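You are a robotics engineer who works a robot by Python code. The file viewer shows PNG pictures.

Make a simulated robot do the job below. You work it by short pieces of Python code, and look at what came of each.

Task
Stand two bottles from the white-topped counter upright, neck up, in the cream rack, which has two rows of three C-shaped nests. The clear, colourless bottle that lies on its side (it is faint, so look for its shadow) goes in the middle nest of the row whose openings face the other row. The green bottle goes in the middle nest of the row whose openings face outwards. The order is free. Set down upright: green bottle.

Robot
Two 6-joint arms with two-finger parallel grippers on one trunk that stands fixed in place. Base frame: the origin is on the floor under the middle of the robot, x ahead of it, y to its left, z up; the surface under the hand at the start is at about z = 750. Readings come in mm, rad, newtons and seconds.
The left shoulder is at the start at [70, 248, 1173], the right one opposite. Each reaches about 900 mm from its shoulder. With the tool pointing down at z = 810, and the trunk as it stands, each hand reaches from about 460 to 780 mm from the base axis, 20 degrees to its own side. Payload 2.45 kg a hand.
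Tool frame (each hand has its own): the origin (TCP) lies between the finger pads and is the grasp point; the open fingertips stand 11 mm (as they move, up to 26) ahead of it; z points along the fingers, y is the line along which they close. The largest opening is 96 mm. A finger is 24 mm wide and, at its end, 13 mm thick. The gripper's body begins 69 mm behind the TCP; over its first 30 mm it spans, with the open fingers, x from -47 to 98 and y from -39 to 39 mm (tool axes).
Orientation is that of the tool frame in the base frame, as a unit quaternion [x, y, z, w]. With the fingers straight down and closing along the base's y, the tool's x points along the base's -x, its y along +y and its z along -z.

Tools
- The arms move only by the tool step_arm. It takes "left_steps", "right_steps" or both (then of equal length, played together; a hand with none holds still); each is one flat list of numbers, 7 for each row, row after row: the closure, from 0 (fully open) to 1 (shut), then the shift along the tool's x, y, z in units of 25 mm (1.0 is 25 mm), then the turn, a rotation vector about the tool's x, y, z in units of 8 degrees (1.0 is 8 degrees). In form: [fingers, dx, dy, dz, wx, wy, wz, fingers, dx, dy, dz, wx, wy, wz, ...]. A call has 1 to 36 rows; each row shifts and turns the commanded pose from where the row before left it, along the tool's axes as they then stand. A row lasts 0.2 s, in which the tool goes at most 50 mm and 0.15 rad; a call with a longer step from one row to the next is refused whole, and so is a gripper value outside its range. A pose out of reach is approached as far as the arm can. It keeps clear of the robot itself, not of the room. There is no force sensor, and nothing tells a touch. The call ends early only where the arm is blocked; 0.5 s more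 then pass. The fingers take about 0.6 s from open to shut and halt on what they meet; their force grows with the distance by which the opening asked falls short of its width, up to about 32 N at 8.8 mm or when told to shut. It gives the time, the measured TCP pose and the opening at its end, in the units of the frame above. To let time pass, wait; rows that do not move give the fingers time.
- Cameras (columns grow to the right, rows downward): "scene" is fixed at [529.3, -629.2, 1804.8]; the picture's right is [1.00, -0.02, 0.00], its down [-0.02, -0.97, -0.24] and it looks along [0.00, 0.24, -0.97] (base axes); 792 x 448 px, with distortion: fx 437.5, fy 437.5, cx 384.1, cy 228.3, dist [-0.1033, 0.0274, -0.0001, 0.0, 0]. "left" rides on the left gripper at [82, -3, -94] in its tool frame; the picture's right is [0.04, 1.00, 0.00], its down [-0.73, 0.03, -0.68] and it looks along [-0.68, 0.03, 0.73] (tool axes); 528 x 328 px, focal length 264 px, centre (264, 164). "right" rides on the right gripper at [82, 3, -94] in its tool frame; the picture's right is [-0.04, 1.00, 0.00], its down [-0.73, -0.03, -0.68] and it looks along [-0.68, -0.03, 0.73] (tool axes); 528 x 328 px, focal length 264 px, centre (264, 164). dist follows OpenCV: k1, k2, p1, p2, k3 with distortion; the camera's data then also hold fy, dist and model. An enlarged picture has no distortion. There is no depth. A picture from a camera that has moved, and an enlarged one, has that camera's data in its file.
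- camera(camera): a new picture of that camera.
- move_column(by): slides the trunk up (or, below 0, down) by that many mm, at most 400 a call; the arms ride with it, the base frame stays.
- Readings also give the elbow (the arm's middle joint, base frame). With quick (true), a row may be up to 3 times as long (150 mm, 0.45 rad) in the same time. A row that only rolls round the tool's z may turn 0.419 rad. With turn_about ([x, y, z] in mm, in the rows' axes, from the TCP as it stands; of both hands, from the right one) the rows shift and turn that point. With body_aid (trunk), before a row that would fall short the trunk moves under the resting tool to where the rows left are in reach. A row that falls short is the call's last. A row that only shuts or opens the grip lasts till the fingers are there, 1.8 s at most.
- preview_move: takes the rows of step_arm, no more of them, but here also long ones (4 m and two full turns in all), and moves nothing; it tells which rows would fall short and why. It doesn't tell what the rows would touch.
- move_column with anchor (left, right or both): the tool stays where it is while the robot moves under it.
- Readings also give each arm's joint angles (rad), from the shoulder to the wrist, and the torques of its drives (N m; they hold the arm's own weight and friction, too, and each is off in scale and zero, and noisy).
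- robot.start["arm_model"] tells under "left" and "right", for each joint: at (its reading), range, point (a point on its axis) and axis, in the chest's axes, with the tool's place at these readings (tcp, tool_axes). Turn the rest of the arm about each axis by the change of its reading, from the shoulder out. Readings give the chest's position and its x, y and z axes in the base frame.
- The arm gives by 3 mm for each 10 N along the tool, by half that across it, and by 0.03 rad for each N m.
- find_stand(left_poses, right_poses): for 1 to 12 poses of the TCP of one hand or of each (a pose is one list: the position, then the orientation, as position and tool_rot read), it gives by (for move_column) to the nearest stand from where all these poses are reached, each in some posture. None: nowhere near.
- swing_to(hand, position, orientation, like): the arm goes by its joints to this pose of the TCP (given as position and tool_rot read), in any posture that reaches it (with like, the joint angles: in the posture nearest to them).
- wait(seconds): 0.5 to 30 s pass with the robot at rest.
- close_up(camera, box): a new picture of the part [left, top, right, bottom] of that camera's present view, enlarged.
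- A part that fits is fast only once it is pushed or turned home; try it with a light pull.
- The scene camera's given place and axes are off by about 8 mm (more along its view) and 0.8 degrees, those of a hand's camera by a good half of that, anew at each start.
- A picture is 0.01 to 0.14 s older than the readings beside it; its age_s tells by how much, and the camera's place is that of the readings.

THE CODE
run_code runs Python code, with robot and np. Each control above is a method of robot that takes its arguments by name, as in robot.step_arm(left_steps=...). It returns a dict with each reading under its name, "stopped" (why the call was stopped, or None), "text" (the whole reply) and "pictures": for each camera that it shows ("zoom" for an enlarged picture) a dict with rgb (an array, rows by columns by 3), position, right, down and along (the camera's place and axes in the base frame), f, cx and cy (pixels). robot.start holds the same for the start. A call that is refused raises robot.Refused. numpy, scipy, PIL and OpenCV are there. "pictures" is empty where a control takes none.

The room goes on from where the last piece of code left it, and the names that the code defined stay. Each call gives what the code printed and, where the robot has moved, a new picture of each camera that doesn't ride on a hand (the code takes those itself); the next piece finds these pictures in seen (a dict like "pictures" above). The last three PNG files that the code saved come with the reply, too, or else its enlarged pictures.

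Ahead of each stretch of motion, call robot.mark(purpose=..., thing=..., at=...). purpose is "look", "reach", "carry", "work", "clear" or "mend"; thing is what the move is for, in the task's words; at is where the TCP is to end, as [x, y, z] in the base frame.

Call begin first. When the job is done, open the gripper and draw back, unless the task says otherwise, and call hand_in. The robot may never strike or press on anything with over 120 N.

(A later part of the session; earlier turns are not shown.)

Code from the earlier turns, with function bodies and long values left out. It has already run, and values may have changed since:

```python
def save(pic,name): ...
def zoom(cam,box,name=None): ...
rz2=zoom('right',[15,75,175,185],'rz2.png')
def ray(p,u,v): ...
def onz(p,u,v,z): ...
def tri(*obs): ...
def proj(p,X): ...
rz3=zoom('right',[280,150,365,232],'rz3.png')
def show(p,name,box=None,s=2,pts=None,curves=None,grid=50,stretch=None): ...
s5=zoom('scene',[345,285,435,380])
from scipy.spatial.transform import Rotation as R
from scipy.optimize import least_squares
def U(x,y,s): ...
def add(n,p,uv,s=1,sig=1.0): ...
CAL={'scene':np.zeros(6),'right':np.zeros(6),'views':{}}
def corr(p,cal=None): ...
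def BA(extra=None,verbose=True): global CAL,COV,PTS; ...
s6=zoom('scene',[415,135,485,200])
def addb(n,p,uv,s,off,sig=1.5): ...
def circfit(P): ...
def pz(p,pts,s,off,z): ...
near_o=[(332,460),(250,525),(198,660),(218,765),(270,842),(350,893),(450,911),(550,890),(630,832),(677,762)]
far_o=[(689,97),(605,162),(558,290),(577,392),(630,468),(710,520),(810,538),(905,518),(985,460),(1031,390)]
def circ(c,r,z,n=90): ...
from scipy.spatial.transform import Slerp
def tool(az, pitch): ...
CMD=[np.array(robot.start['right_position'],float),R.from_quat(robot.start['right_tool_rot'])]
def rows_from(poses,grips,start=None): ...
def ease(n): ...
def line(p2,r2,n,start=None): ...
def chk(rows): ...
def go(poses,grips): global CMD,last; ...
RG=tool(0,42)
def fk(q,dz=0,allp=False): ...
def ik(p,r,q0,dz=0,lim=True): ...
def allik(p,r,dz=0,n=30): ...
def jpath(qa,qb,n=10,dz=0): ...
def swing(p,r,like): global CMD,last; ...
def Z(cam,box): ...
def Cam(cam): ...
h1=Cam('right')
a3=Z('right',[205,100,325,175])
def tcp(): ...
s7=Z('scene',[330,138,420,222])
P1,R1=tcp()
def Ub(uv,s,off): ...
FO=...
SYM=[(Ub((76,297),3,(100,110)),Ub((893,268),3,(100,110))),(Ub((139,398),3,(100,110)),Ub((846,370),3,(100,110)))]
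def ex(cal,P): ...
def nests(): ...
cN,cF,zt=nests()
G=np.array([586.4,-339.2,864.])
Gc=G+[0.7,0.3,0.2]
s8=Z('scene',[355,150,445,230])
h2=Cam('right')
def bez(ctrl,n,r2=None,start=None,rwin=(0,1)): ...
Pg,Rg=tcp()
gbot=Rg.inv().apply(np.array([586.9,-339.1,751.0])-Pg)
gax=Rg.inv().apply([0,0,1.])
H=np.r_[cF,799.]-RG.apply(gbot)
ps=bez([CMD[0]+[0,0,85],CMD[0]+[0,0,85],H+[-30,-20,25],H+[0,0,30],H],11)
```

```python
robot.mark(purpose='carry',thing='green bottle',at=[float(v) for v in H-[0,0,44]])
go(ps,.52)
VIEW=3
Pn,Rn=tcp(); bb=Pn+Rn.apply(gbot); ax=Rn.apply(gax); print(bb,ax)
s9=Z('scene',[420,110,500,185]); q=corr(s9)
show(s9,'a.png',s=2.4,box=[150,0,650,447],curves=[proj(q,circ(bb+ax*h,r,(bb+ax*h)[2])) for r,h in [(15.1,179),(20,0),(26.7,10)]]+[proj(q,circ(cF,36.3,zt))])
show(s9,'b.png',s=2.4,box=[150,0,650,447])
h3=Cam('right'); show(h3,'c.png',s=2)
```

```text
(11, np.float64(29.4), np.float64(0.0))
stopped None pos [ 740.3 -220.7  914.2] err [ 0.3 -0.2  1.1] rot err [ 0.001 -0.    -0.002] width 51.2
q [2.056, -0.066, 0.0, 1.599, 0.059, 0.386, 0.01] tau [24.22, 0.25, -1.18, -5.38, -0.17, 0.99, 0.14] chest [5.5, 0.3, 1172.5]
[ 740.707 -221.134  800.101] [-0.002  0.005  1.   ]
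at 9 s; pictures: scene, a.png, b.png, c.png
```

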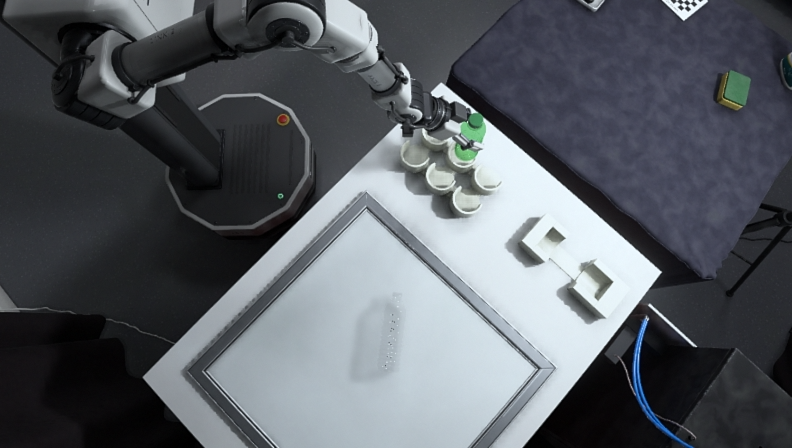

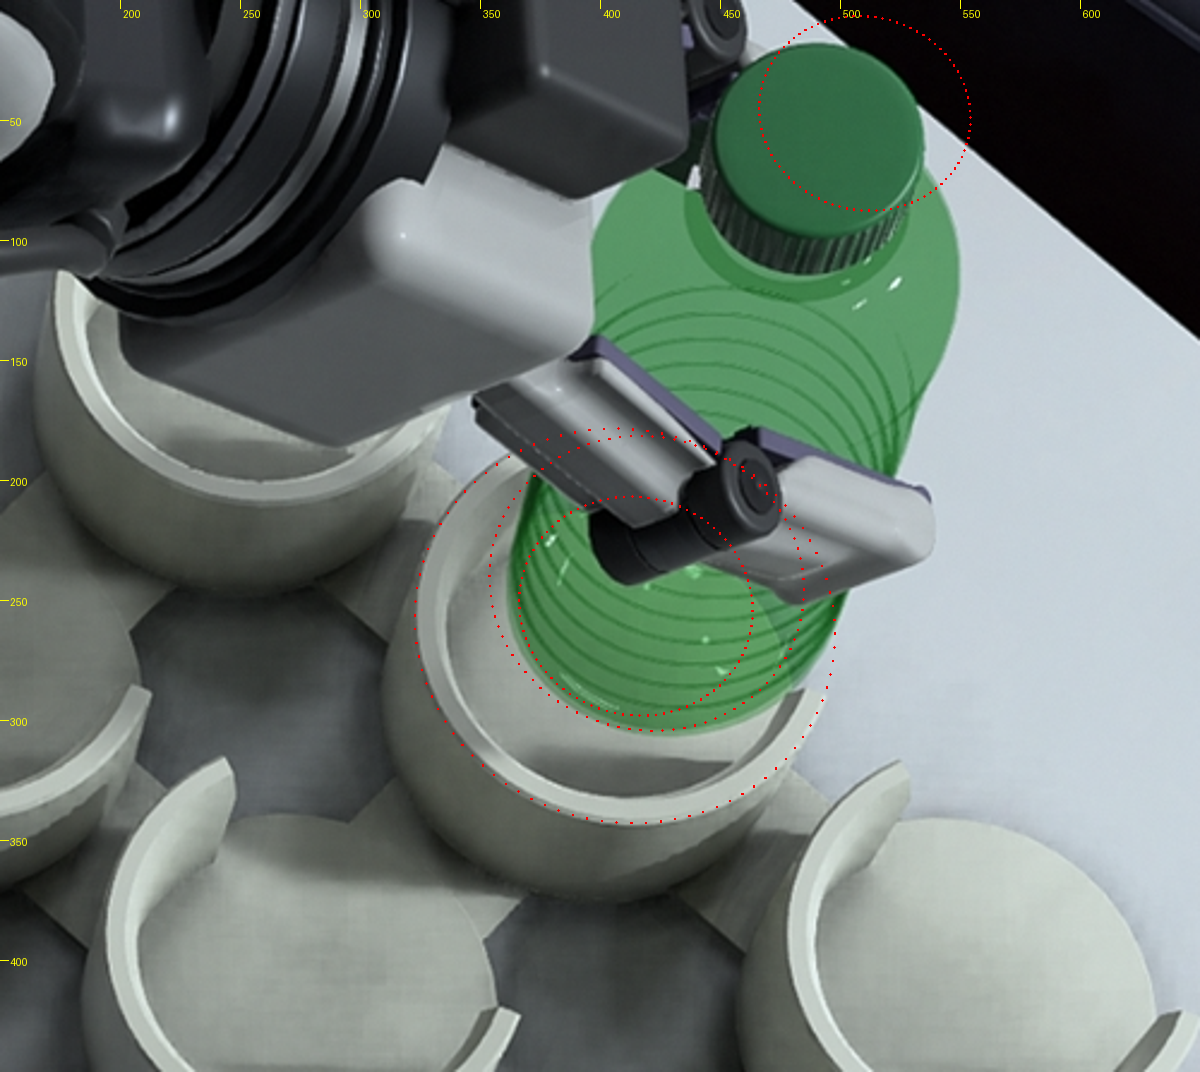

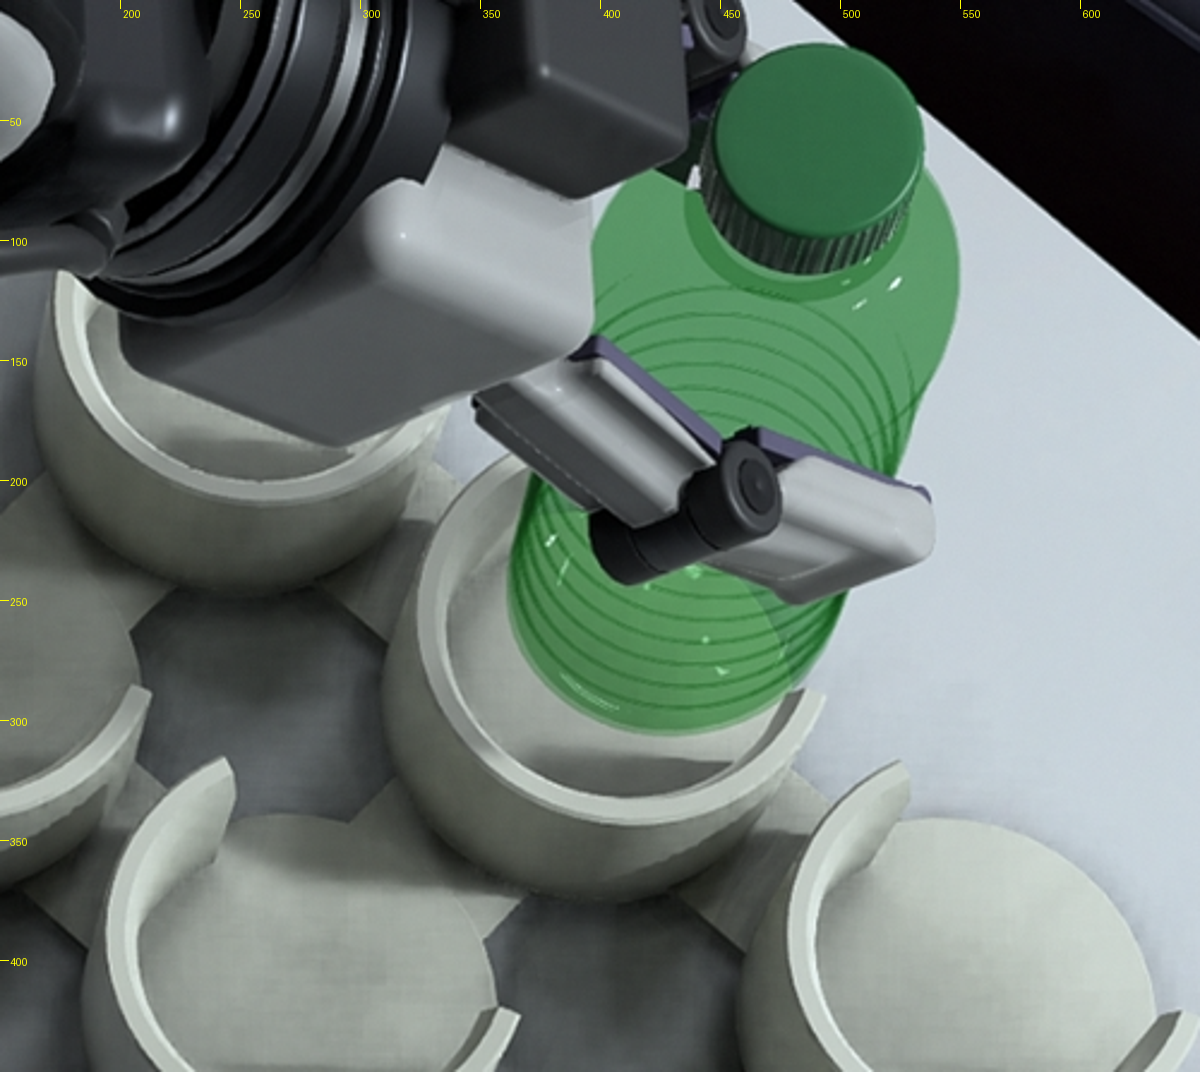

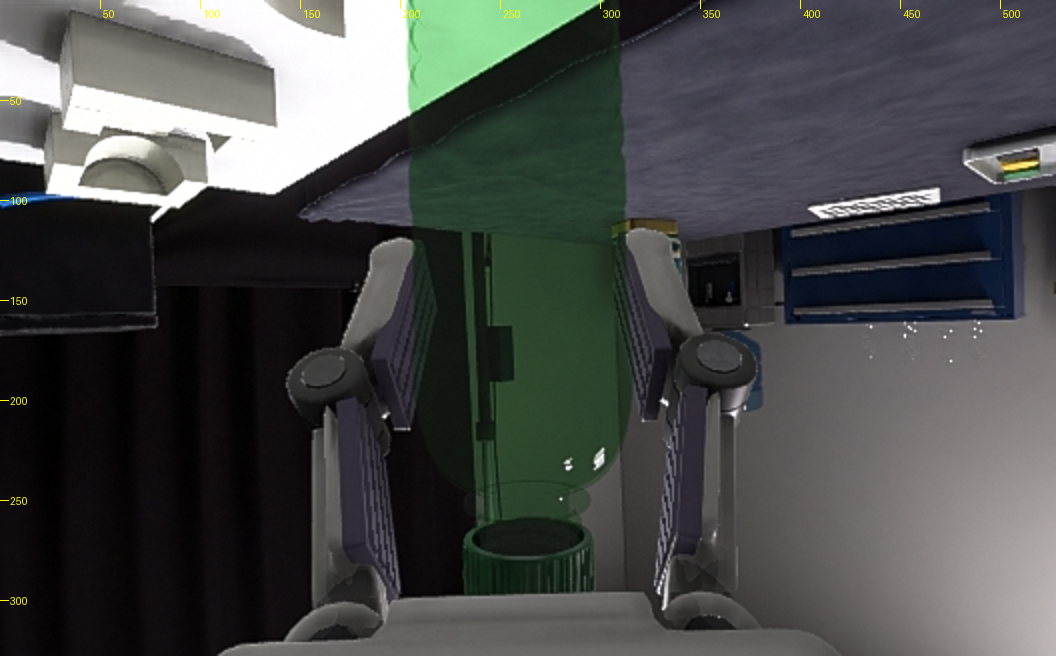

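```python
a4=Z('right',[205,215,325,305]); show(a4,'a.png',s=2.2)
a5=Z('right',[170,0,350,125]); show(a5,'b.png',s=2.2)
show(a3,'c.png',s=2.2)
# profile of the upright bottle from the earlier side view
q=corr(a3); ax0=PTS['cap']
def prof(q,uv,P0,ax=np.array([0,0,1.])):
    o,d=ray(q,*uv); n=np.cross(d,ax); n/=np.linalg.norm(n); r=(o-P0)@n
    A=np.stack([d,-ax,-n],1); s=np.linalg.solve(A,P0-o); return round(abs(r),1),round(s[1],1)
for uv in [(330,403),(683,388),(313,302),(689,290),(168,0),(806,0),(205,150),(765,160),(260,228),(710,222)]:
    print(uv,prof(q,U(*uv,2),np.array([ax0[0],ax0[1],751.])))
q=corr(h1)
for uv in [(439,10),(441,60),(444,130),(449,190),(585,10),(588,80),(590,130),(592,190)]: print(uv,prof(q,U(*uv,2),np.array([ax0[0],ax0[1],751.])))
```

```text
(330, 403) (np.float64(15.1), np.float64(165.8))
(683, 388) (np.float64(15.4), np.float64(165.8))
(313, 302) (np.float64(16.2), np.float64(157.1))
(689, 290) (np.float64(16.3), np.float64(157.4))
(168, 0) (np.float64(27.4), np.float64(131.3))
(806, 0) (np.float64(27.2), np.float64(133.4))
(205, 150) (np.float64(24.8), np.float64(144.0))
(765, 160) (np.float64(23.2), np.float64(146.7))
(260, 228) (np.float64(20.4), np.float64(150.7))
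(710, 222) (np.float64(18.3), np.float64(151.7))
(439, 10) (np.float64(27.8), np.float64(61.0))
(441, 60) (np.float64(27.9), np.float64(79.4))
(444, 130) (np.float64(27.8), np.float64(105.3))
(449, 190) (np.float64(26.9), np.float64(127.4))
(585, 10) (np.float64(26.7), np.float64(62.9))
(588, 80) (np.float64(26.8), np.float64(88.8))
(590, 130) (np.float64(26.8), np.float64(107.3))
(592, 190) (np.float64(26.6), np.float64(129.5))
at 9 s; pictures: a.png, b.png, c.png
```

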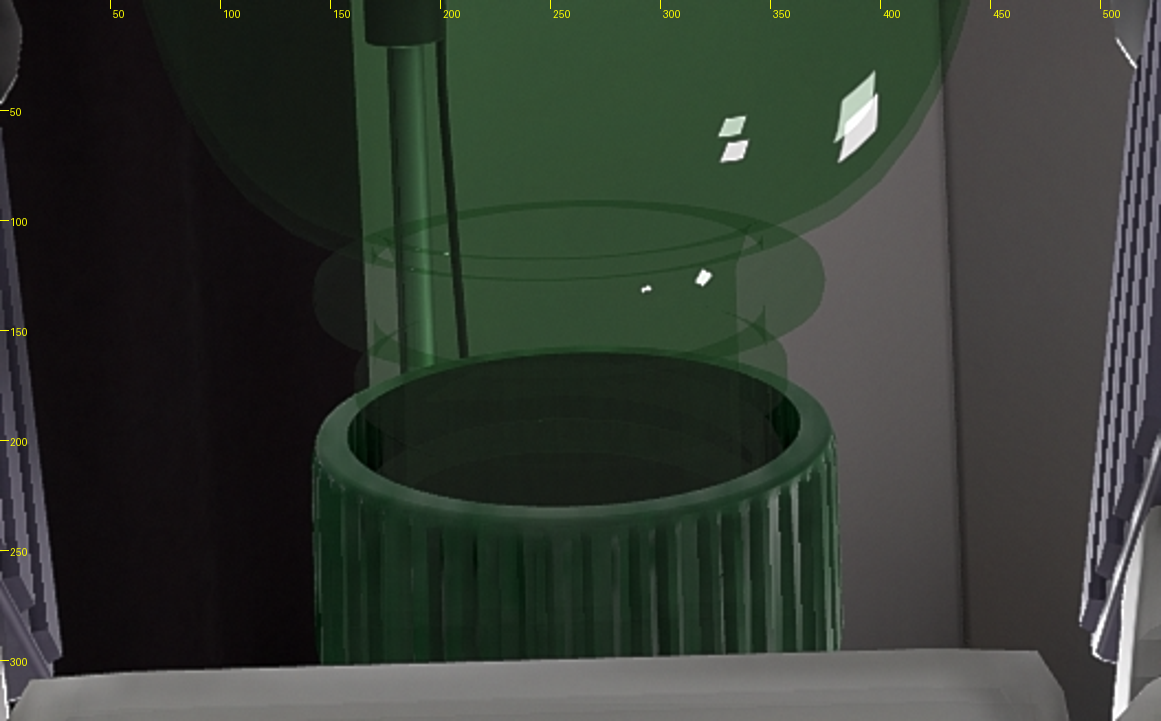

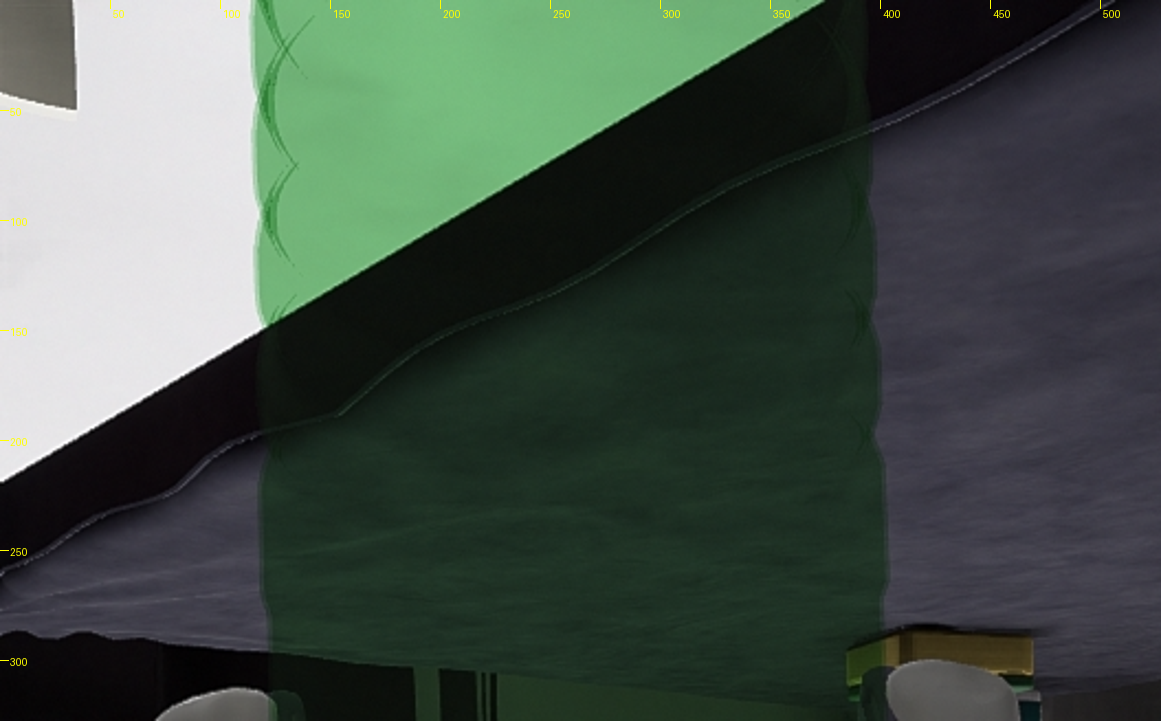

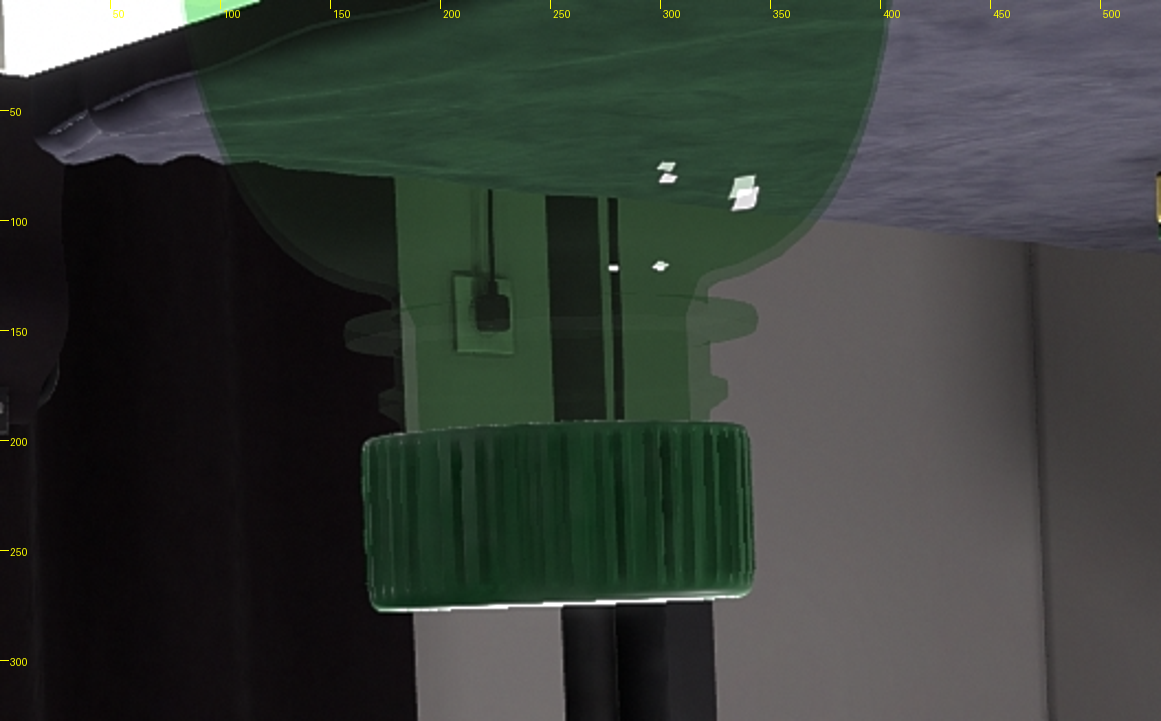

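```python
def sil(q,uv,P0,ax):
    o,d=ray(q,*uv); n=np.cross(d,ax); n/=np.linalg.norm(n); return abs((o-P0)@n)
def onring(q,uv,C,ax,r):
    o,d=ray(q,*uv); X=o+d*((C-o)@ax)/(d@ax); return np.linalg.norm(X-C)-r
qa4,qa5,qs9=corr(a4),corr(a5),corr(s9)
def model(x): ax=np.array([x[3],x[4],1.]); return x[:3],ax/np.linalg.norm(ax)
def rs(x):
    B,ax=model(x); r=[]
    for uv in [(250,10),(252,135),(253,268),(257,380),(258,540),(873,160),(877,265),(882,385),(888,560)]: r.append((sil(qa5,U(*uv,2.2),B,ax)-27.3)/.3)
    for uv in [(313,480),(321,650),(836,470),(842,630)]: r.append((sil(qa4,U(*uv,2.2),B,ax)-15.25)/.2)
    r+=list((proj(qa4,B+ax*165.3)[0]-U(574,428,2.2))/2)
    r+=list((proj(qs9,B+ax*179)[0]-Ub((819,139),2.4,(150,0)))/1.5)
    for uv in [(511,545),(524,490),(848,590),(897,470),(958,300),(592,245)]: r.append((sil(qs9,Ub(uv,2.4,(150,0)),B,ax)-27.2)/.6)
    return np.array(r)
s=least_squares(rs,np.r_[bb,0,0]); B,axb=model(s.x); print(B,axb,np.round(s.fun,1))
print('at grip height',B+axb*114,'tcp',Pn)
show(s9,'a.png',s=2.4,box=[300,0,600,370],curves=[proj(qs9,circ(B+axb*h,r,(B+axb*h)[2])) for r,h in [(15.1,179),(20,0),(26.5,9)]])
q=corr(h3); show(h3,'b.png',s=2,pts=proj(q,np.array([v for k,v in PTS.items() if k[0] in 'ABC'])))
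```

```text
[ 748.073 -220.177  798.072] [-0.073 -0.012  0.997] [-3.2 -3.3 -3.  -3.6 -3.3 -4.8 -4.9 -4.9 -5.1 -0.3 -1.6 -0.4 -0.3 -0.1 -0.3  1.5 -1.1  4.2  4.3 -1.3 -0.7 -1.8  2. ]
at grip height [ 739.723 -221.539  911.758] tcp [ 740.3 -220.7  914.2]
at 9 s; pictures: a.png, b.png
```

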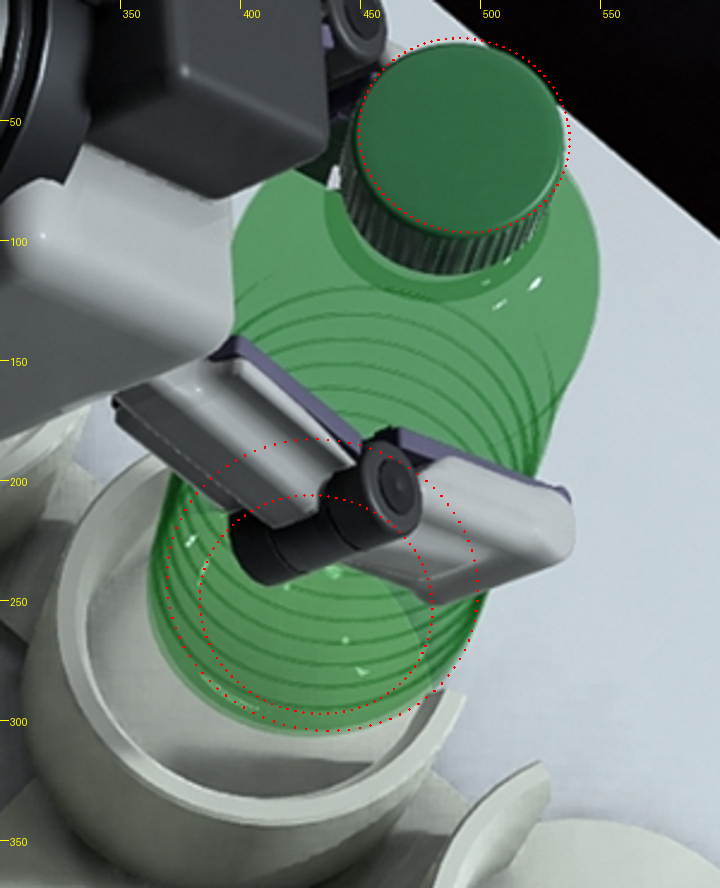

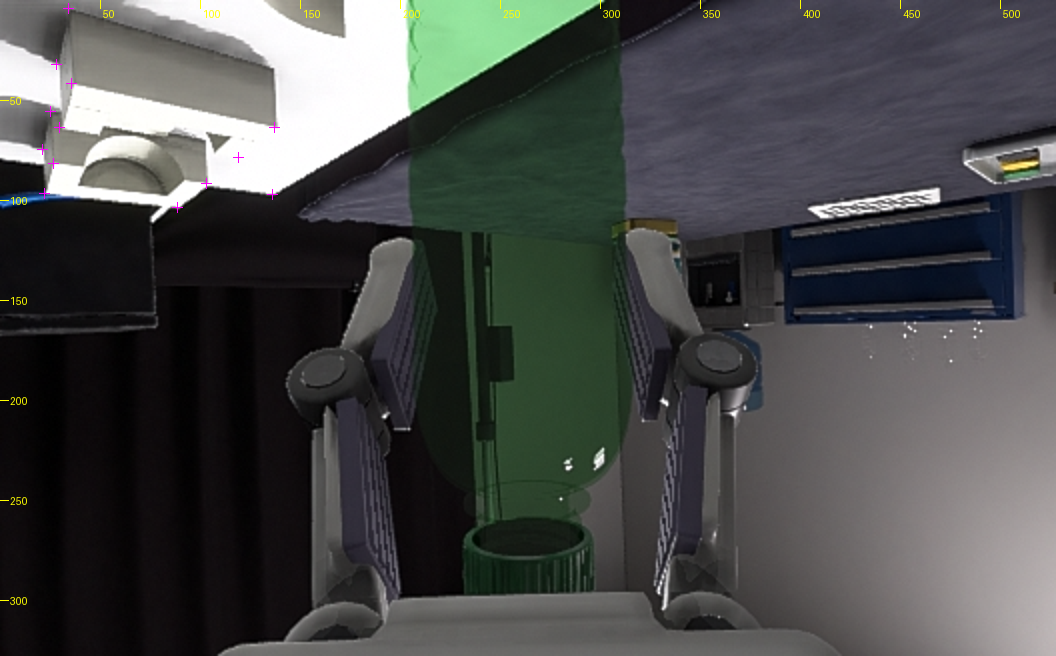

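```python
def rs(x):
    B,ax=model(x); r=[]
    for uv in [(250,10),(252,135),(253,268),(257,380),(258,540),(873,160),(877,265),(882,385),(888,560)]: r.append((sil(qa5,U(*uv,2.2),B,ax)-x[5])/.3)
    for uv in [(313,480),(321,650),(836,470),(842,630)]: r.append((sil(qa4,U(*uv,2.2),B,ax)-x[6])/.2)
    r+=list((proj(qa4,B+ax*165.3)[0]-U(574,428,2.2))/2)
    r+=list((proj(qs9,B+ax*179)[0]-Ub((819,139),2.4,(150,0)))/1.5)
    for uv in [(511,545),(524,490),(848,590),(897,470)]: r.append((sil(qs9,Ub(uv,2.4,(150,0)),B,ax)-x[7])/.4)
    r.append((x[6]-15.2)/.2)
    return np.array(r)
s=least_squares(rs,np.r_[bb,0,0,27,15.2,27]); B,axb=model(s.x); print(B,axb,s.x[5:],np.round(s.fun,1))
print('at grip height',B+axb*114,'tcp',Pn)
def edges(p,rows):
    im=p['rgb'].astype(float); g=im[...,1]/(im[...,0]+im[...,2]+12)*2
    for v in rows:
        row=g[v-1:v+2].mean(0); idx=np.where(row[170:350]>1.15)[0]+170; print(v,idx.min(),idx.max(),end=' | ')
    print()
edges(h2,[5,20,35,70]); edges(h3,[5,20,70,90]); edges(h1,[10,30,50,80])
q=corr(h2)
for uv in [(402,10),(404,150),(622,10),(626,150)]: print(prof(q,U(*uv,2),np.array([586.9,-339.1,751.])))
print(robot.close_up(camera='right',box=[170,0,350,125])['text'])
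print({k:v for k,v in a5.items() if k!='rgb'})
```

```text
[ 746.004 -220.516  797.694] [-0.065 -0.01   0.998] [25.733 15.063 28.007] [-0.2 -0.1  0.3 -0.2  0.3  0.1  0.   0.  -0.3  0.3 -0.8 -0.1 -0.   0.  -0.2  0.  -1.  -0.2  0.2 -0.1  0.1 -0.7]
at grip height [ 738.544 -221.612  911.444] tcp [ 740.3 -220.7  914.2]
5 200 308 | 20 201 308 | 35 201 309 | 70 203 311 | 
5 203 297 | 20 204 272 | 70 226 310 | 90 206 311 | 
10 220 293 | 30 220 294 | 50 222 294 | 80 223 296 | 
(np.float64(25.0), np.float64(38.7))
(np.float64(25.9), np.float64(71.0))
(np.float64(26.7), np.float64(40.9))
(np.float64(26.3), np.float64(73.0))
2.62 times; it has an f, cx and cy of its own
{'position': array([ 615.4, -217.8,  916.2]), 'right': array([0.028, 0.999, 0.033]), 'down': array([-0.013, -0.033,  0.999]), 'along': array([ 1.   , -0.029,  0.013]), 'f': 693.9, 'cx': 274.5, 'cy': 430.3, 'age_s': 0.043, 'cam': 'right', 'view': 3}
at 9 s; pictures: 041_zoom.png
```

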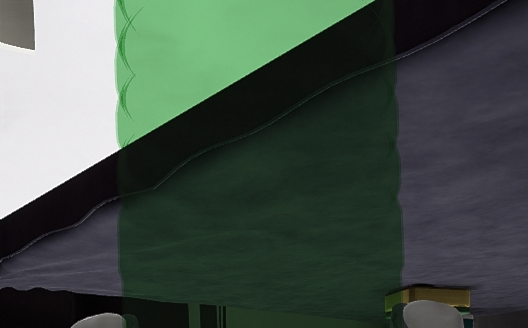

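```python
def f(x):
    r=[]
    for p,pts,s_,off,c in [(s6,[(690,183),(760,176),(850,193),(920,238),(970,305),(990,375)],2.4,(150,0),cF),(s6,[(345,535),(410,527),(475,537),(636,680),(648,735)],2.4,(150,0),cN),
                          (rz3,[(262,498),(330,505),(420,491)],4,(150,40),cN),(rz3,[(625,746),(700,748),(800,725),(880,690),(925,660)],4,(150,40),cF)]:
        r+=[np.linalg.norm(X[:2]-c)-x[1] for X in pz(p,pts,s_,off,x[0])]
    return r
s_=least_squares(f,[756,36]); print(s_.x,np.round(s_.fun,1))
print(tri((corr(s6),*Ub((633,673),2.4,(150,0))),(corr(rz3),*Ub((428,489),4,(150,40)))))
print('inner r',[np.linalg.norm(X[:2]-c) for X,c in zip(pz(s6,[(322,581),(667,230)],2.4,(150,0),s_.x[0]),(cN,cF))])
```

```text
[754.212  36.951] [-0.2 -0.   0.7  0.7  0.4 -0.3 -0.3 -0.1 -0.  -0.1 -0.5 -0.4  0.2 -0.1  0.5  0.6 -0.4 -0.5 -0.3]
(array([ 719. , -264.6,  754.1]), [0.1, 0.1])
inner r [np.float64(30.82683364744244), np.float64(30.562907577248065)]
at 9 s; pictures: none, as the robot has not moved
```

```python
def align(a,b):
    c=np.cross(a,b); return R.from_rotvec(c/np.linalg.norm(c)*np.arctan2(np.linalg.norm(c),np.dot(a,b)))
# bottle relative to the commanded tool pose
gb2=CMD[1].inv().apply(B-CMD[0]); RG2=align(axb,[0,0,1.])*CMD[1]
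def at_bottom(z,Rr,c=cF,g=None): return (np.r_[c,z]-Rr.apply(gb2 if g is None else g),Rr)
Rh=Slerp([0,1],R.concatenate([CMD[1],RG2]))(0.6)
ps=[at_bottom(796.5,Rh,0.4*B[:2]+0.6*cF)]+[at_bottom(z,RG2) for z in (793,786,776,766,759,755.5,754)]
robot.mark(purpose='carry',thing='green bottle',at=[float(v) for v in ps[-1][0]])
go(ps,.52)
VIEW=4
s10=Z('scene',[420,110,500,185]); q=corr(s10)
show(s10,'a.png',s=2.4,box=[150,0,650,447],curves=[proj(q,circ(cF,r,z)) for r,z in [(15.1,754.2+179),(36.3,zt)]])
h4=Cam('right'); show(h4,'b.png',s=2,curves=[proj(corr(h4),circ(cF,15.1,754.2+165.3))])
```

```text
(8, np.float64(10.0), np.float64(0.04))
stopped None pos [ 742.2 -220.   870.9] err [ 0.2 -0.2  1.4] rot err [ 0.001 -0.001  0.   ] width 51.2
q [1.962, -0.068, 0.0, 1.506, 0.101, 0.323, -0.038] tau [23.0, -0.19, -1.28, -4.81, -0.06, 0.46, 0.03] chest [5.2, 0.4, 1172.5]
at 10 s; pictures: scene, a.png, b.png
```

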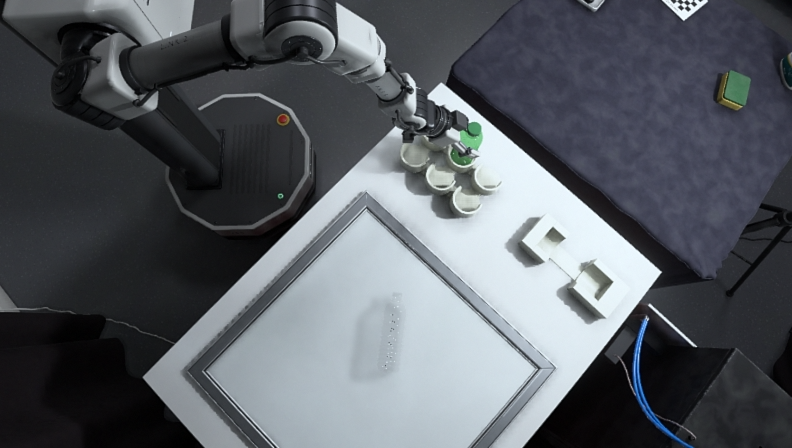

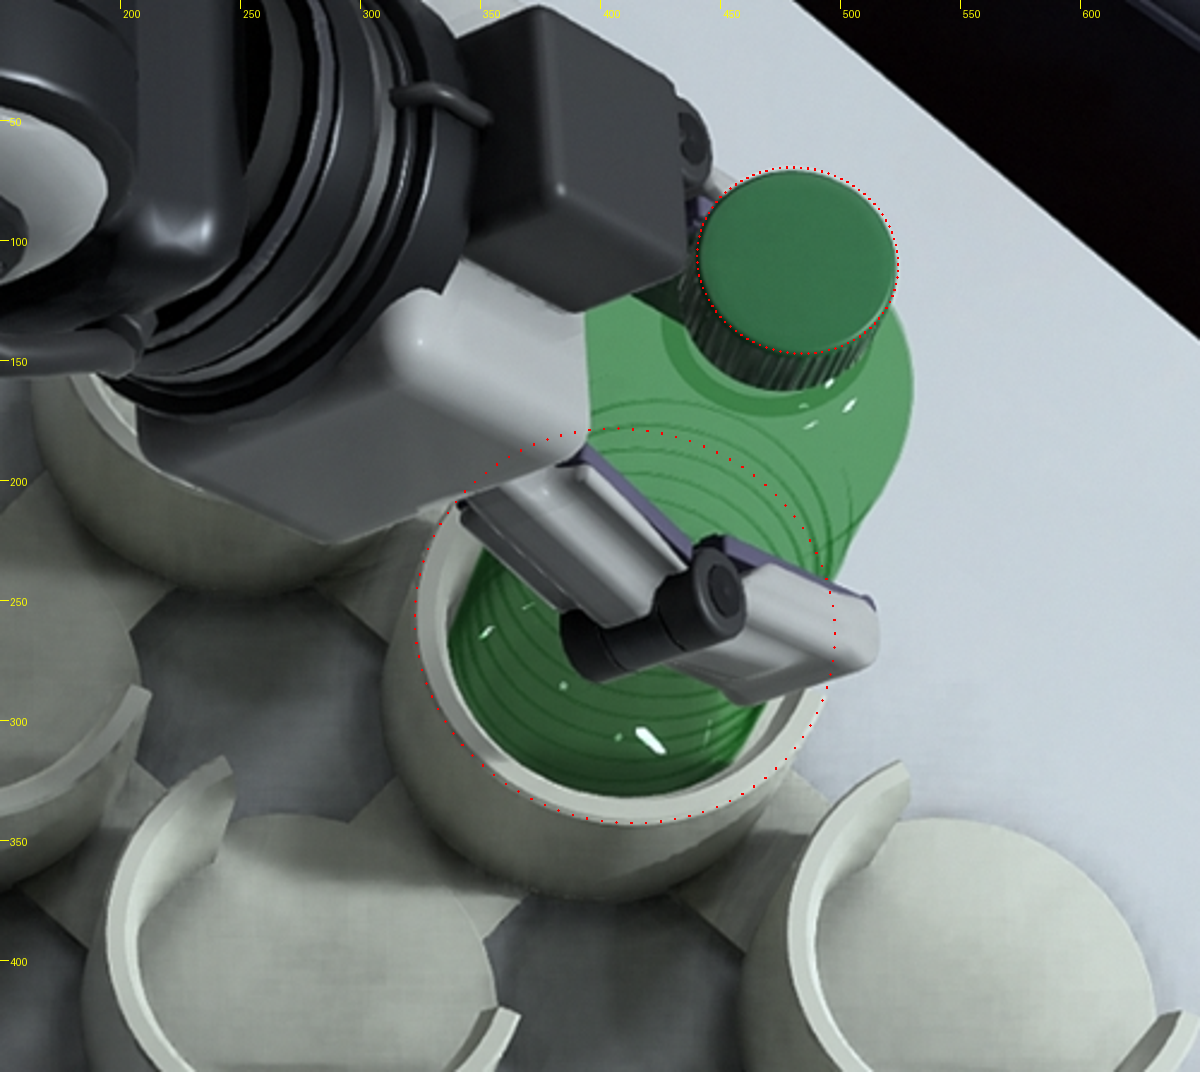

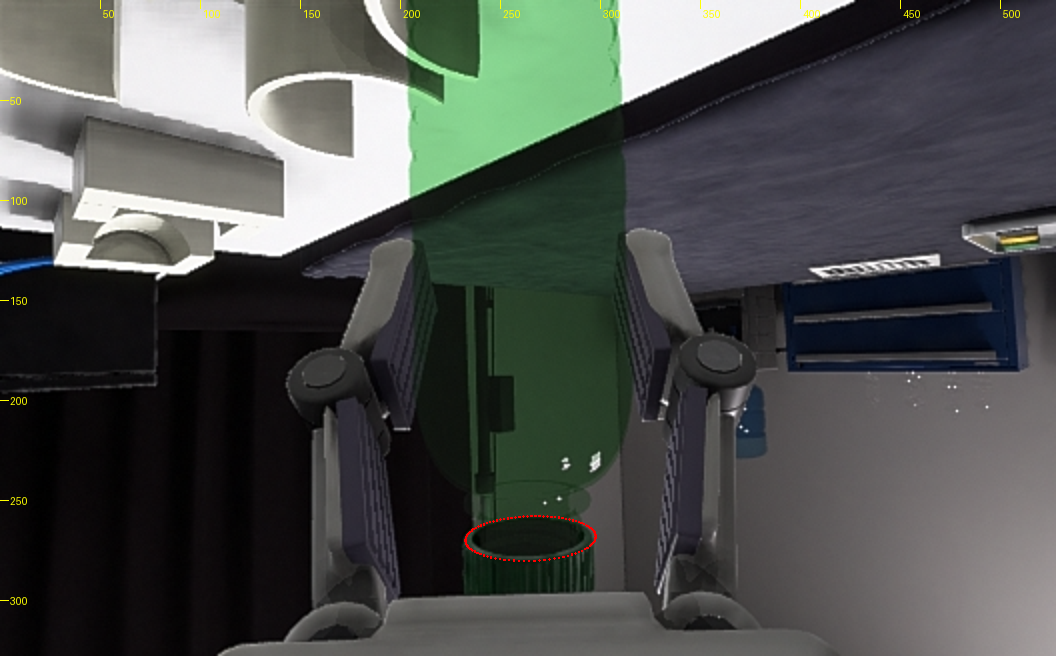

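```python
q=corr(s5); X,e=tri((q,389,405),(corr(rz2),155,212)); print(X,e)
zax=X[2]
nk=onz(q,428.5,33,zax); bt=onz(q,389,405,zax); b=(nk-bt)/np.linalg.norm(nk-bt); azb=np.degrees(np.arctan2(b[1],b[0])); print(nk,bt,np.linalg.norm(nk-bt),azb)
RC=tool(azb,128); C=bt+b*102+[0,0,2]; print(C,RC.apply([0,0,1]),RC.apply([1,0,0]))
PC=C-RC.apply([0,0,95])
RET=np.array([655,-232,945.])
qnow=np.array(last['right_joint angles'])
qR=ik(RET,RG2,qnow)[0]; qPC=ik(PC,RC,[2.01,0.38,0,1.46,-1.32,-0.91,-0.72])[0]; print(qR,qPC)
jpath(qR,qPC)
RP=tool(15,38); 
L=C+[0,15,130]; qL=ik(L,RC,qPC)[0]; HP=np.array([660,-300,950.]); qH=ik(HP,RP,[2.08,.32,0,1.58,-1,.53,.66])[0]; print(qL,qH)
cb=RC.inv().apply(bt-C); ct=RC.inv().apply(nk-C)
for s in np.linspace(0,1,11):
    p,r=fk(qL+(qH-qL)*s); print(round(s,1),np.round(p),np.round(p+r.apply(cb)),np.round(p+r.apply(ct)))
```

```text
[ 545.  -724.7  787.6] [0.4, 0.4]
[ 569.657 -551.027  787.6  ] [ 545.358 -724.407  787.6  ] 175.074606398721 82.02193039729104
[ 559.515 -623.394  789.6  ] [-0.085 -0.61  -0.788] [-0.109 -0.78   0.616]
[ 2.232 -0.058  0.     1.917  0.03   0.457  0.024] [ 1.962  0.427  0.     1.389 -1.275 -0.84  -0.796]
0.0 [ 655. -232.  945.] z [ 0.698 -0.007 -0.716] x [-0.716 -0.007 -0.698] cam [ 529. -232.  934.]
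0.1 [ 652. -238.  926.] z [ 0.618  0.033 -0.786] x [-0.773 -0.162 -0.614] cam [ 527. -257.  928.]
0.2 [ 646. -251.  908.] z [ 0.531  0.047 -0.846] x [-0.794 -0.322 -0.516] cam [ 526. -286.  925.]
0.3 [ 639. -271.  892.] z [ 0.442  0.035 -0.896] x [-0.781 -0.476 -0.404] cam [ 527. -321.  924.]
0.4 [ 631. -298.  877.] z [ 0.354 -0.003 -0.935] x [-0.738 -0.615 -0.277] cam [ 530. -358.  925.]
0.5 [ 622. -331.  866.] z [ 0.268 -0.066 -0.961] x [-0.67  -0.73  -0.137] cam [ 535. -398.  929.]
0.6 [ 612. -371.  857.] z [ 0.186 -0.15  -0.971] x [-0.58  -0.814  0.015] cam [ 540. -439.  936.]
0.7 [ 602. -415.  851.] z [ 0.11  -0.252 -0.961] x [-0.475 -0.863  0.172] cam [ 547. -480.  945.]
0.8 [ 591. -463.  851.] z [ 0.04  -0.367 -0.929] x [-0.358 -0.873  0.33 ] cam [ 553. -520.  957.]
0.9 [ 580. -514.  855.] z [-0.025 -0.489 -0.872] x [-0.235 -0.845  0.48 ] cam [ 559. -558.  972.]
1.0 [ 568. -565.  864.] z [-0.085 -0.61  -0.788] x [-0.109 -0.78   0.616] cam [ 564. -593.  988.]
[ 2.095  0.537  0.     1.403 -1.32  -0.908 -0.912] [ 2.211  0.314  0.     1.899 -0.525  0.567 -0.025]
0.0 [ 560. -608.  920.] [ 545. -709.  918.] [ 570. -536.  918.]
0.1 [ 574. -569.  902.] [ 557. -669.  885.] [ 586. -498.  911.]
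0.2 [ 587. -529.  890.] [ 568. -624.  858.] [ 601. -461.  910.]
0.3 [ 599. -490.  883.] [ 579. -578.  836.] [ 615. -425.  914.]
0.4 [ 611. -451.  881.] [ 590. -531.  820.] [ 628. -393.  922.]
0.5 [ 622. -416.  884.] [ 601. -484.  811.] [ 639. -365.  934.]
0.6 [ 632. -383.  891.] [ 612. -439.  808.] [ 648. -342.  949.]
0.7 [ 641. -355.  902.] [ 624. -397.  810.] [ 655. -324.  967.]
0.8 [ 649. -332.  916.] [ 637. -359.  818.] [ 660. -311.  985.]
0.9 [ 655. -313.  932.] [ 649. -326.  831.] [ 662. -303. 1004.]
1.0 [ 660. -300.  950.] [ 662. -299.  848.] [ 662. -299. 1023.]
at 10 s; pictures: none, as the robot has not moved
```

```python
def track(ps,q0,pr=True):
    q=np.array(q0); out=[]
    for p,r in ps:
        q2,e=ik(p,r,q,lim=False)
        if pr: print(np.round(p),'z',np.round(r.apply([0,0,1]),2),np.round(q2,2),'dq',round(np.abs(q2-q).max(),2),round(e,1))
        q=q2; out.append(q)
    return out
PC=C-RC.apply([0,0,100]); zt2=RG2.apply([0,0,1])
ps=bez([CMD[0]-zt2*150,[600,-330,980],PC-RC.apply([0,0,90]),PC],20,RC,rwin=(0.12,0.97))
qs=track(ps,qnow)
```

```text
[ 733. -220.  879.] z [ 0.7  -0.01 -0.72] [ 1.98 -0.07  0.    1.53  0.1   0.32 -0.04] dq 0.03 0.0
[ 721. -221.  891.] z [ 0.7  -0.01 -0.72] [ 2.02 -0.07  0.    1.6   0.08  0.35 -0.02] dq 0.07 0.0
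[ 707. -225.  904.] z [ 0.7  -0.01 -0.72] [ 2.07 -0.06  0.    1.67  0.07  0.37 -0.01] dq 0.07 0.0
[ 692. -231.  917.] z [ 0.67 -0.   -0.75] [ 2.13 -0.05  0.    1.73  0.04  0.33 -0.05] dq 0.06 0.0
[ 675. -242.  930.] z [ 0.61 -0.01 -0.79] [ 2.19 -0.02  0.    1.77  0.03  0.24 -0.17] dq 0.11 0.0
[ 659. -258.  942.] z [ 0.55 -0.02 -0.83] [ 2.24  0.02  0.    1.8   0.13  0.14 -0.4 ] dq 0.23 0.0
[ 644. -279.  950.] z [ 0.49 -0.03 -0.87] [ 2.28  0.07  0.    1.81  0.9   0.06 -1.32] dq 0.92 0.0
[ 630. -303.  955.] z [ 0.42 -0.06 -0.91] [ 2.3   0.13  0.    1.8   2.14  0.12 -2.73] dq 1.4 0.0
[ 619. -329.  956.] z [ 0.34 -0.1  -0.93] [ 2.32  0.18  0.    1.78  2.33  0.23 -3.08] dq 0.36 0.0
[ 609. -356.  955.] z [ 0.27 -0.14 -0.95] [ 2.31  0.23  0.    1.75  2.35  0.34 -3.26] dq 0.18 0.0
[ 601. -384.  951.] z [ 0.2  -0.19 -0.96] [ 2.3   0.27  0.    1.71  2.32  0.44 -3.4 ] dq 0.13 0.0
[ 595. -411.  946.] z [ 0.14 -0.25 -0.96] [ 2.28  0.3   0.    1.67  2.28  0.54 -3.5 ] dq 0.11 0.0
[ 589. -438.  939.] z [ 0.08 -0.3  -0.95] [ 2.25  0.33  0.    1.63  2.22  0.62 -3.6 ] dq 0.1 0.0
[ 584. -463.  931.] z [ 0.04 -0.36 -0.93] [ 2.21  0.36  0.    1.59  2.16  0.69 -3.68] dq 0.08 0.0
[ 580. -486.  921.] z [-0.   -0.42 -0.91] [ 2.17  0.37  0.    1.55  2.1   0.74 -3.75] dq 0.07 0.0
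[ 576. -507.  911.] z [-0.04 -0.48 -0.88] [ 2.13  0.39  0.    1.51  2.04  0.78 -3.82] dq 0.06 0.0
[ 573. -526.  900.] z [-0.06 -0.53 -0.85] [ 2.08  0.4   0.    1.48  1.98  0.82 -3.87] dq 0.06 0.0
[ 571. -541.  889.] z [-0.08 -0.57 -0.82] [ 2.04  0.4   0.    1.45  1.93  0.84 -3.9 ] dq 0.05 0.0
[ 569. -554.  878.] z [-0.09 -0.61 -0.79] [ 2.    0.41  0.    1.42  1.88  0.86 -3.93] dq 0.05 0.0
[ 568. -562.  868.] z [-0.09 -0.61 -0.79] [ 1.97  0.42  0.    1.4   1.87  0.84 -3.94] dq 0.02 0.0
at 10 s; pictures: none, as the robot has not moved
```

```python
RET=np.array([660,-228,958.])
robot.mark(purpose='clear',thing='green bottle',at=[float(v) for v in RET])
P0=CMD[0].copy()
ps=[(P0,RG2)]*2+bez([P0-zt2*70,RET],5)
go(ps,[0.3,0.05,0,0,0,0,0])
PC=C-RC.apply([0,0,110]); qPC=ik(PC,RC,qPC)[0]
robot.mark(purpose='reach',thing='clear bottle',at=[float(v) for v in C])
swing(PC,RC,qPC)
VIEW=5
h5=Cam('right'); q=corr(h5)
def ring(c,ax,r,n=60):
    u=np.cross(ax,[0.3,0.2,1.]) if abs(ax[2])<.9 else np.cross(ax,[1,0,0.]); u/=np.linalg.norm(u); v=np.cross(ax,u); t=np.linspace(0,2*np.pi,n,endpoint=False)[:,None]
    return c+r*(np.cos(t)*u+np.sin(t)*v)
show(h5,'a.png',s=2,curves=[proj(q,ring(bt+b*h,b,r)) for h,r in [(0,20),(8,27.2),(130,27.2),(175,12.5)]],pts=proj(q,np.array(list(PTS.values()))))
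s11=Z('scene',[420,110,500,185]); q=corr(s11)
show(s11,'b.png',s=2,box=[150,0,650,447],curves=[proj(q,circ(cF,r,z)) for r,z in [(15.1,754.2+179),(36.3,zt)]]+[proj(q,circ(cN,36.3,zt))])
```

```text
(7, np.float64(30.0), np.float64(0.0))
stopped None pos [ 660.7 -229.   956.3] err [ 0.7 -1.  -1.7] rot err [ 0.004  0.002 -0.003] width 95.4
q [2.271, -0.068, 0.0, 1.925, 0.026, 0.431, 0.04] tau [20.84, 0.12, -1.51, -4.94, -0.18, 0.78, 0.08] chest [5.1, 0.4, 1172.5]
time_s: 15.7
left_position: [680.7, 248.3, 1043.0]
left_tool_rot: [0.001, 1.0, 0.0, -0.001]
left_width: 95.8
left_joint angles: [2.224, 0.0, 0.0, 1.161, 0.002, -1.061, -0.002]
left_joint torques: [24.43, 0.93, -0.08, -7.57, 0.4, 0.16, -0.39]
left_elbow: [385.6, 246.0, 1378.1]
right_position: [569.2, -556.4, 877.3]
right_tool_rot: [-0.62, 0.714, -0.213, -0.247]
right_width: 95.4
right_joint angles: [2.007, 0.415, 0.0, 1.438, -1.279, -0.857, -0.775]
right_joint torques: [22.52, -5.25, -1.49, -5.18, -0.46, -0.7, 0.1]
right_elbow: [394.7, -397.5, 1290.8]
trunk travel left (down, up): [-658.0, 182.0]
chest position: [5.0, -0.8, 1173.6]
chest axes: [[1.0, 0.0, -0.0047], [0.0, 1.0, 0.0009], [0.0047, -0.0009, 1.0]]
err [ 0.286 -0.073  1.019] [-0.738  2.24  -2.182]
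at 16 s; pictures: scene, a.png, b.png
```

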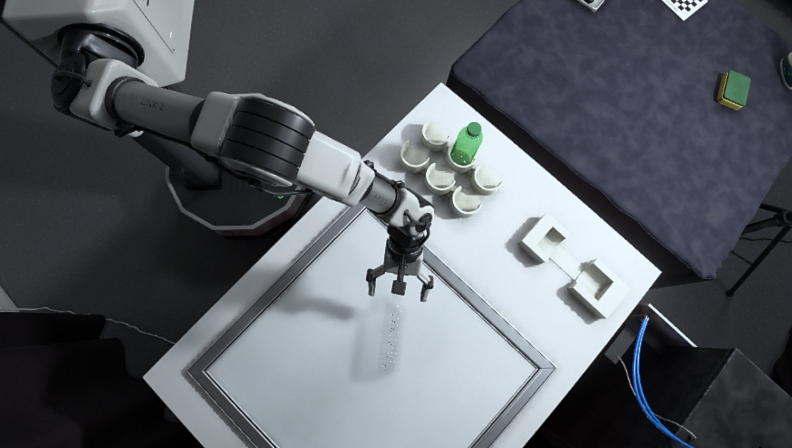

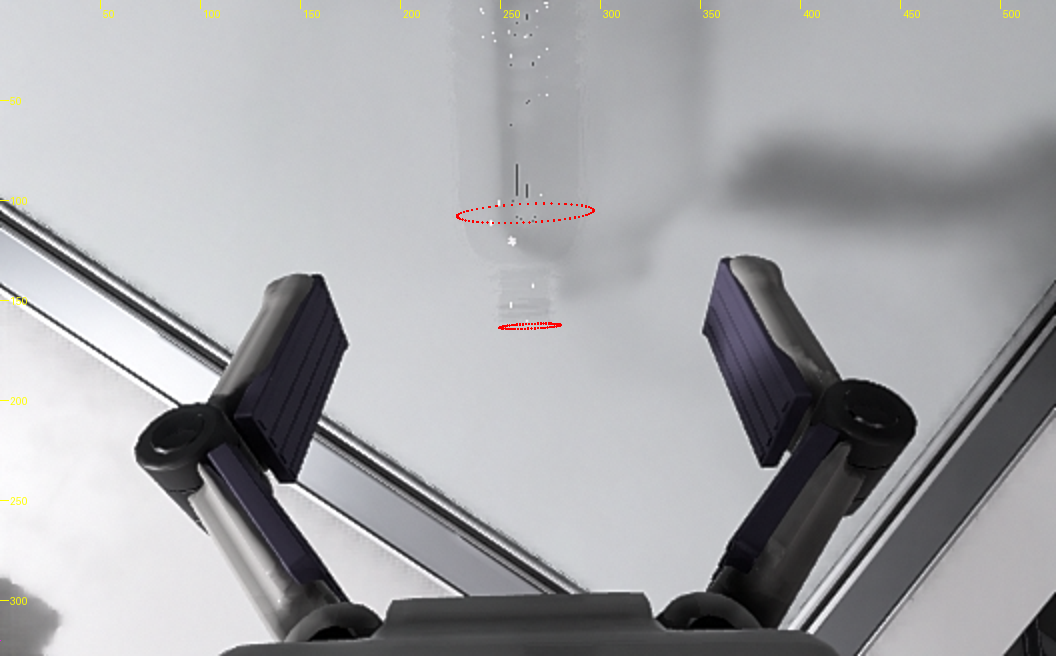

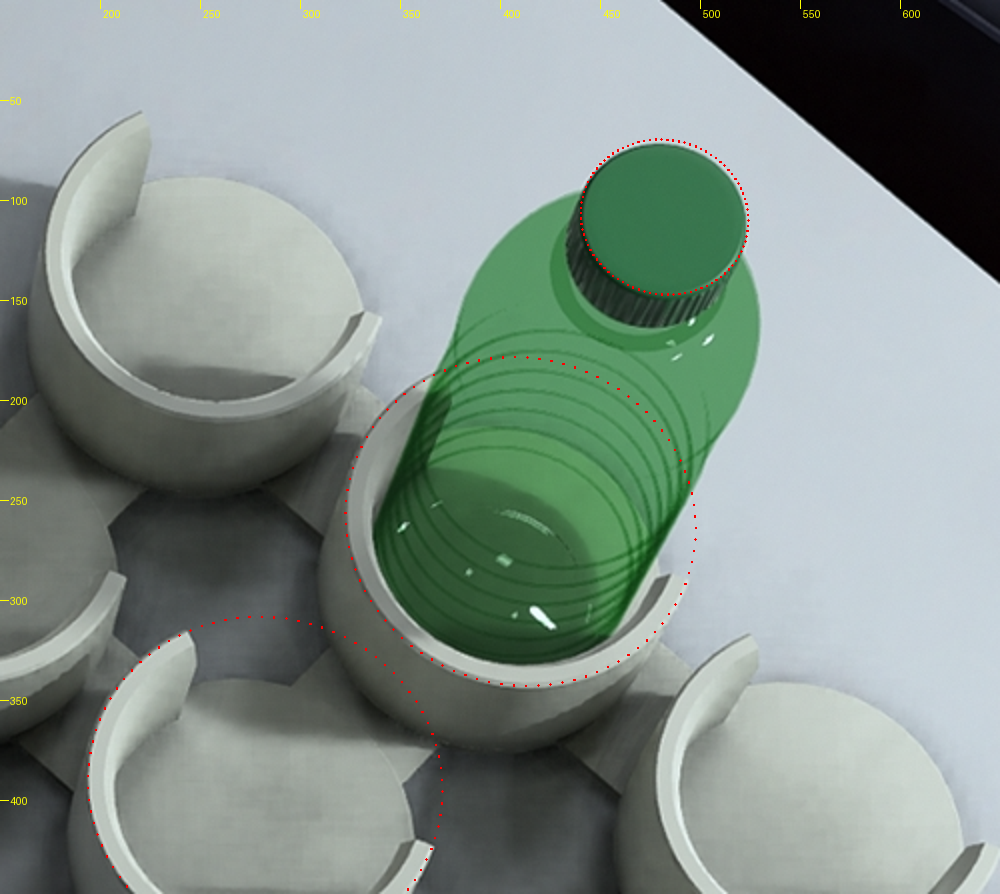

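```python
a6=Z('right',[190,0,330,175]); q=corr(a6)
show(a6,'a.png',s=3.2,box=[150,0,390,328],stretch=(1,99))
show(a6,'b.png',s=3.2,box=[150,0,390,328],stretch=(1,99),curves=[proj(q,ring(bt+b*h,b,r)) for h,r in [(50,27.2),(90,27.2),(130,27.2),(157.3,16.2),(175,12.5)]])
s12=Z('scene',[345,285,435,380]); q=corr(s12)
show(s12,'c.png',s=2.2,box=[250,0,550,447],stretch=(25,99.5),curves=[proj(q,ring(bt+b*h,b,r)) for h,r in [(0,20),(9,27.2),(130,27.2),(175,12.5)]])
```

```text
at 16 s; pictures: a.png, b.png, c.png
```

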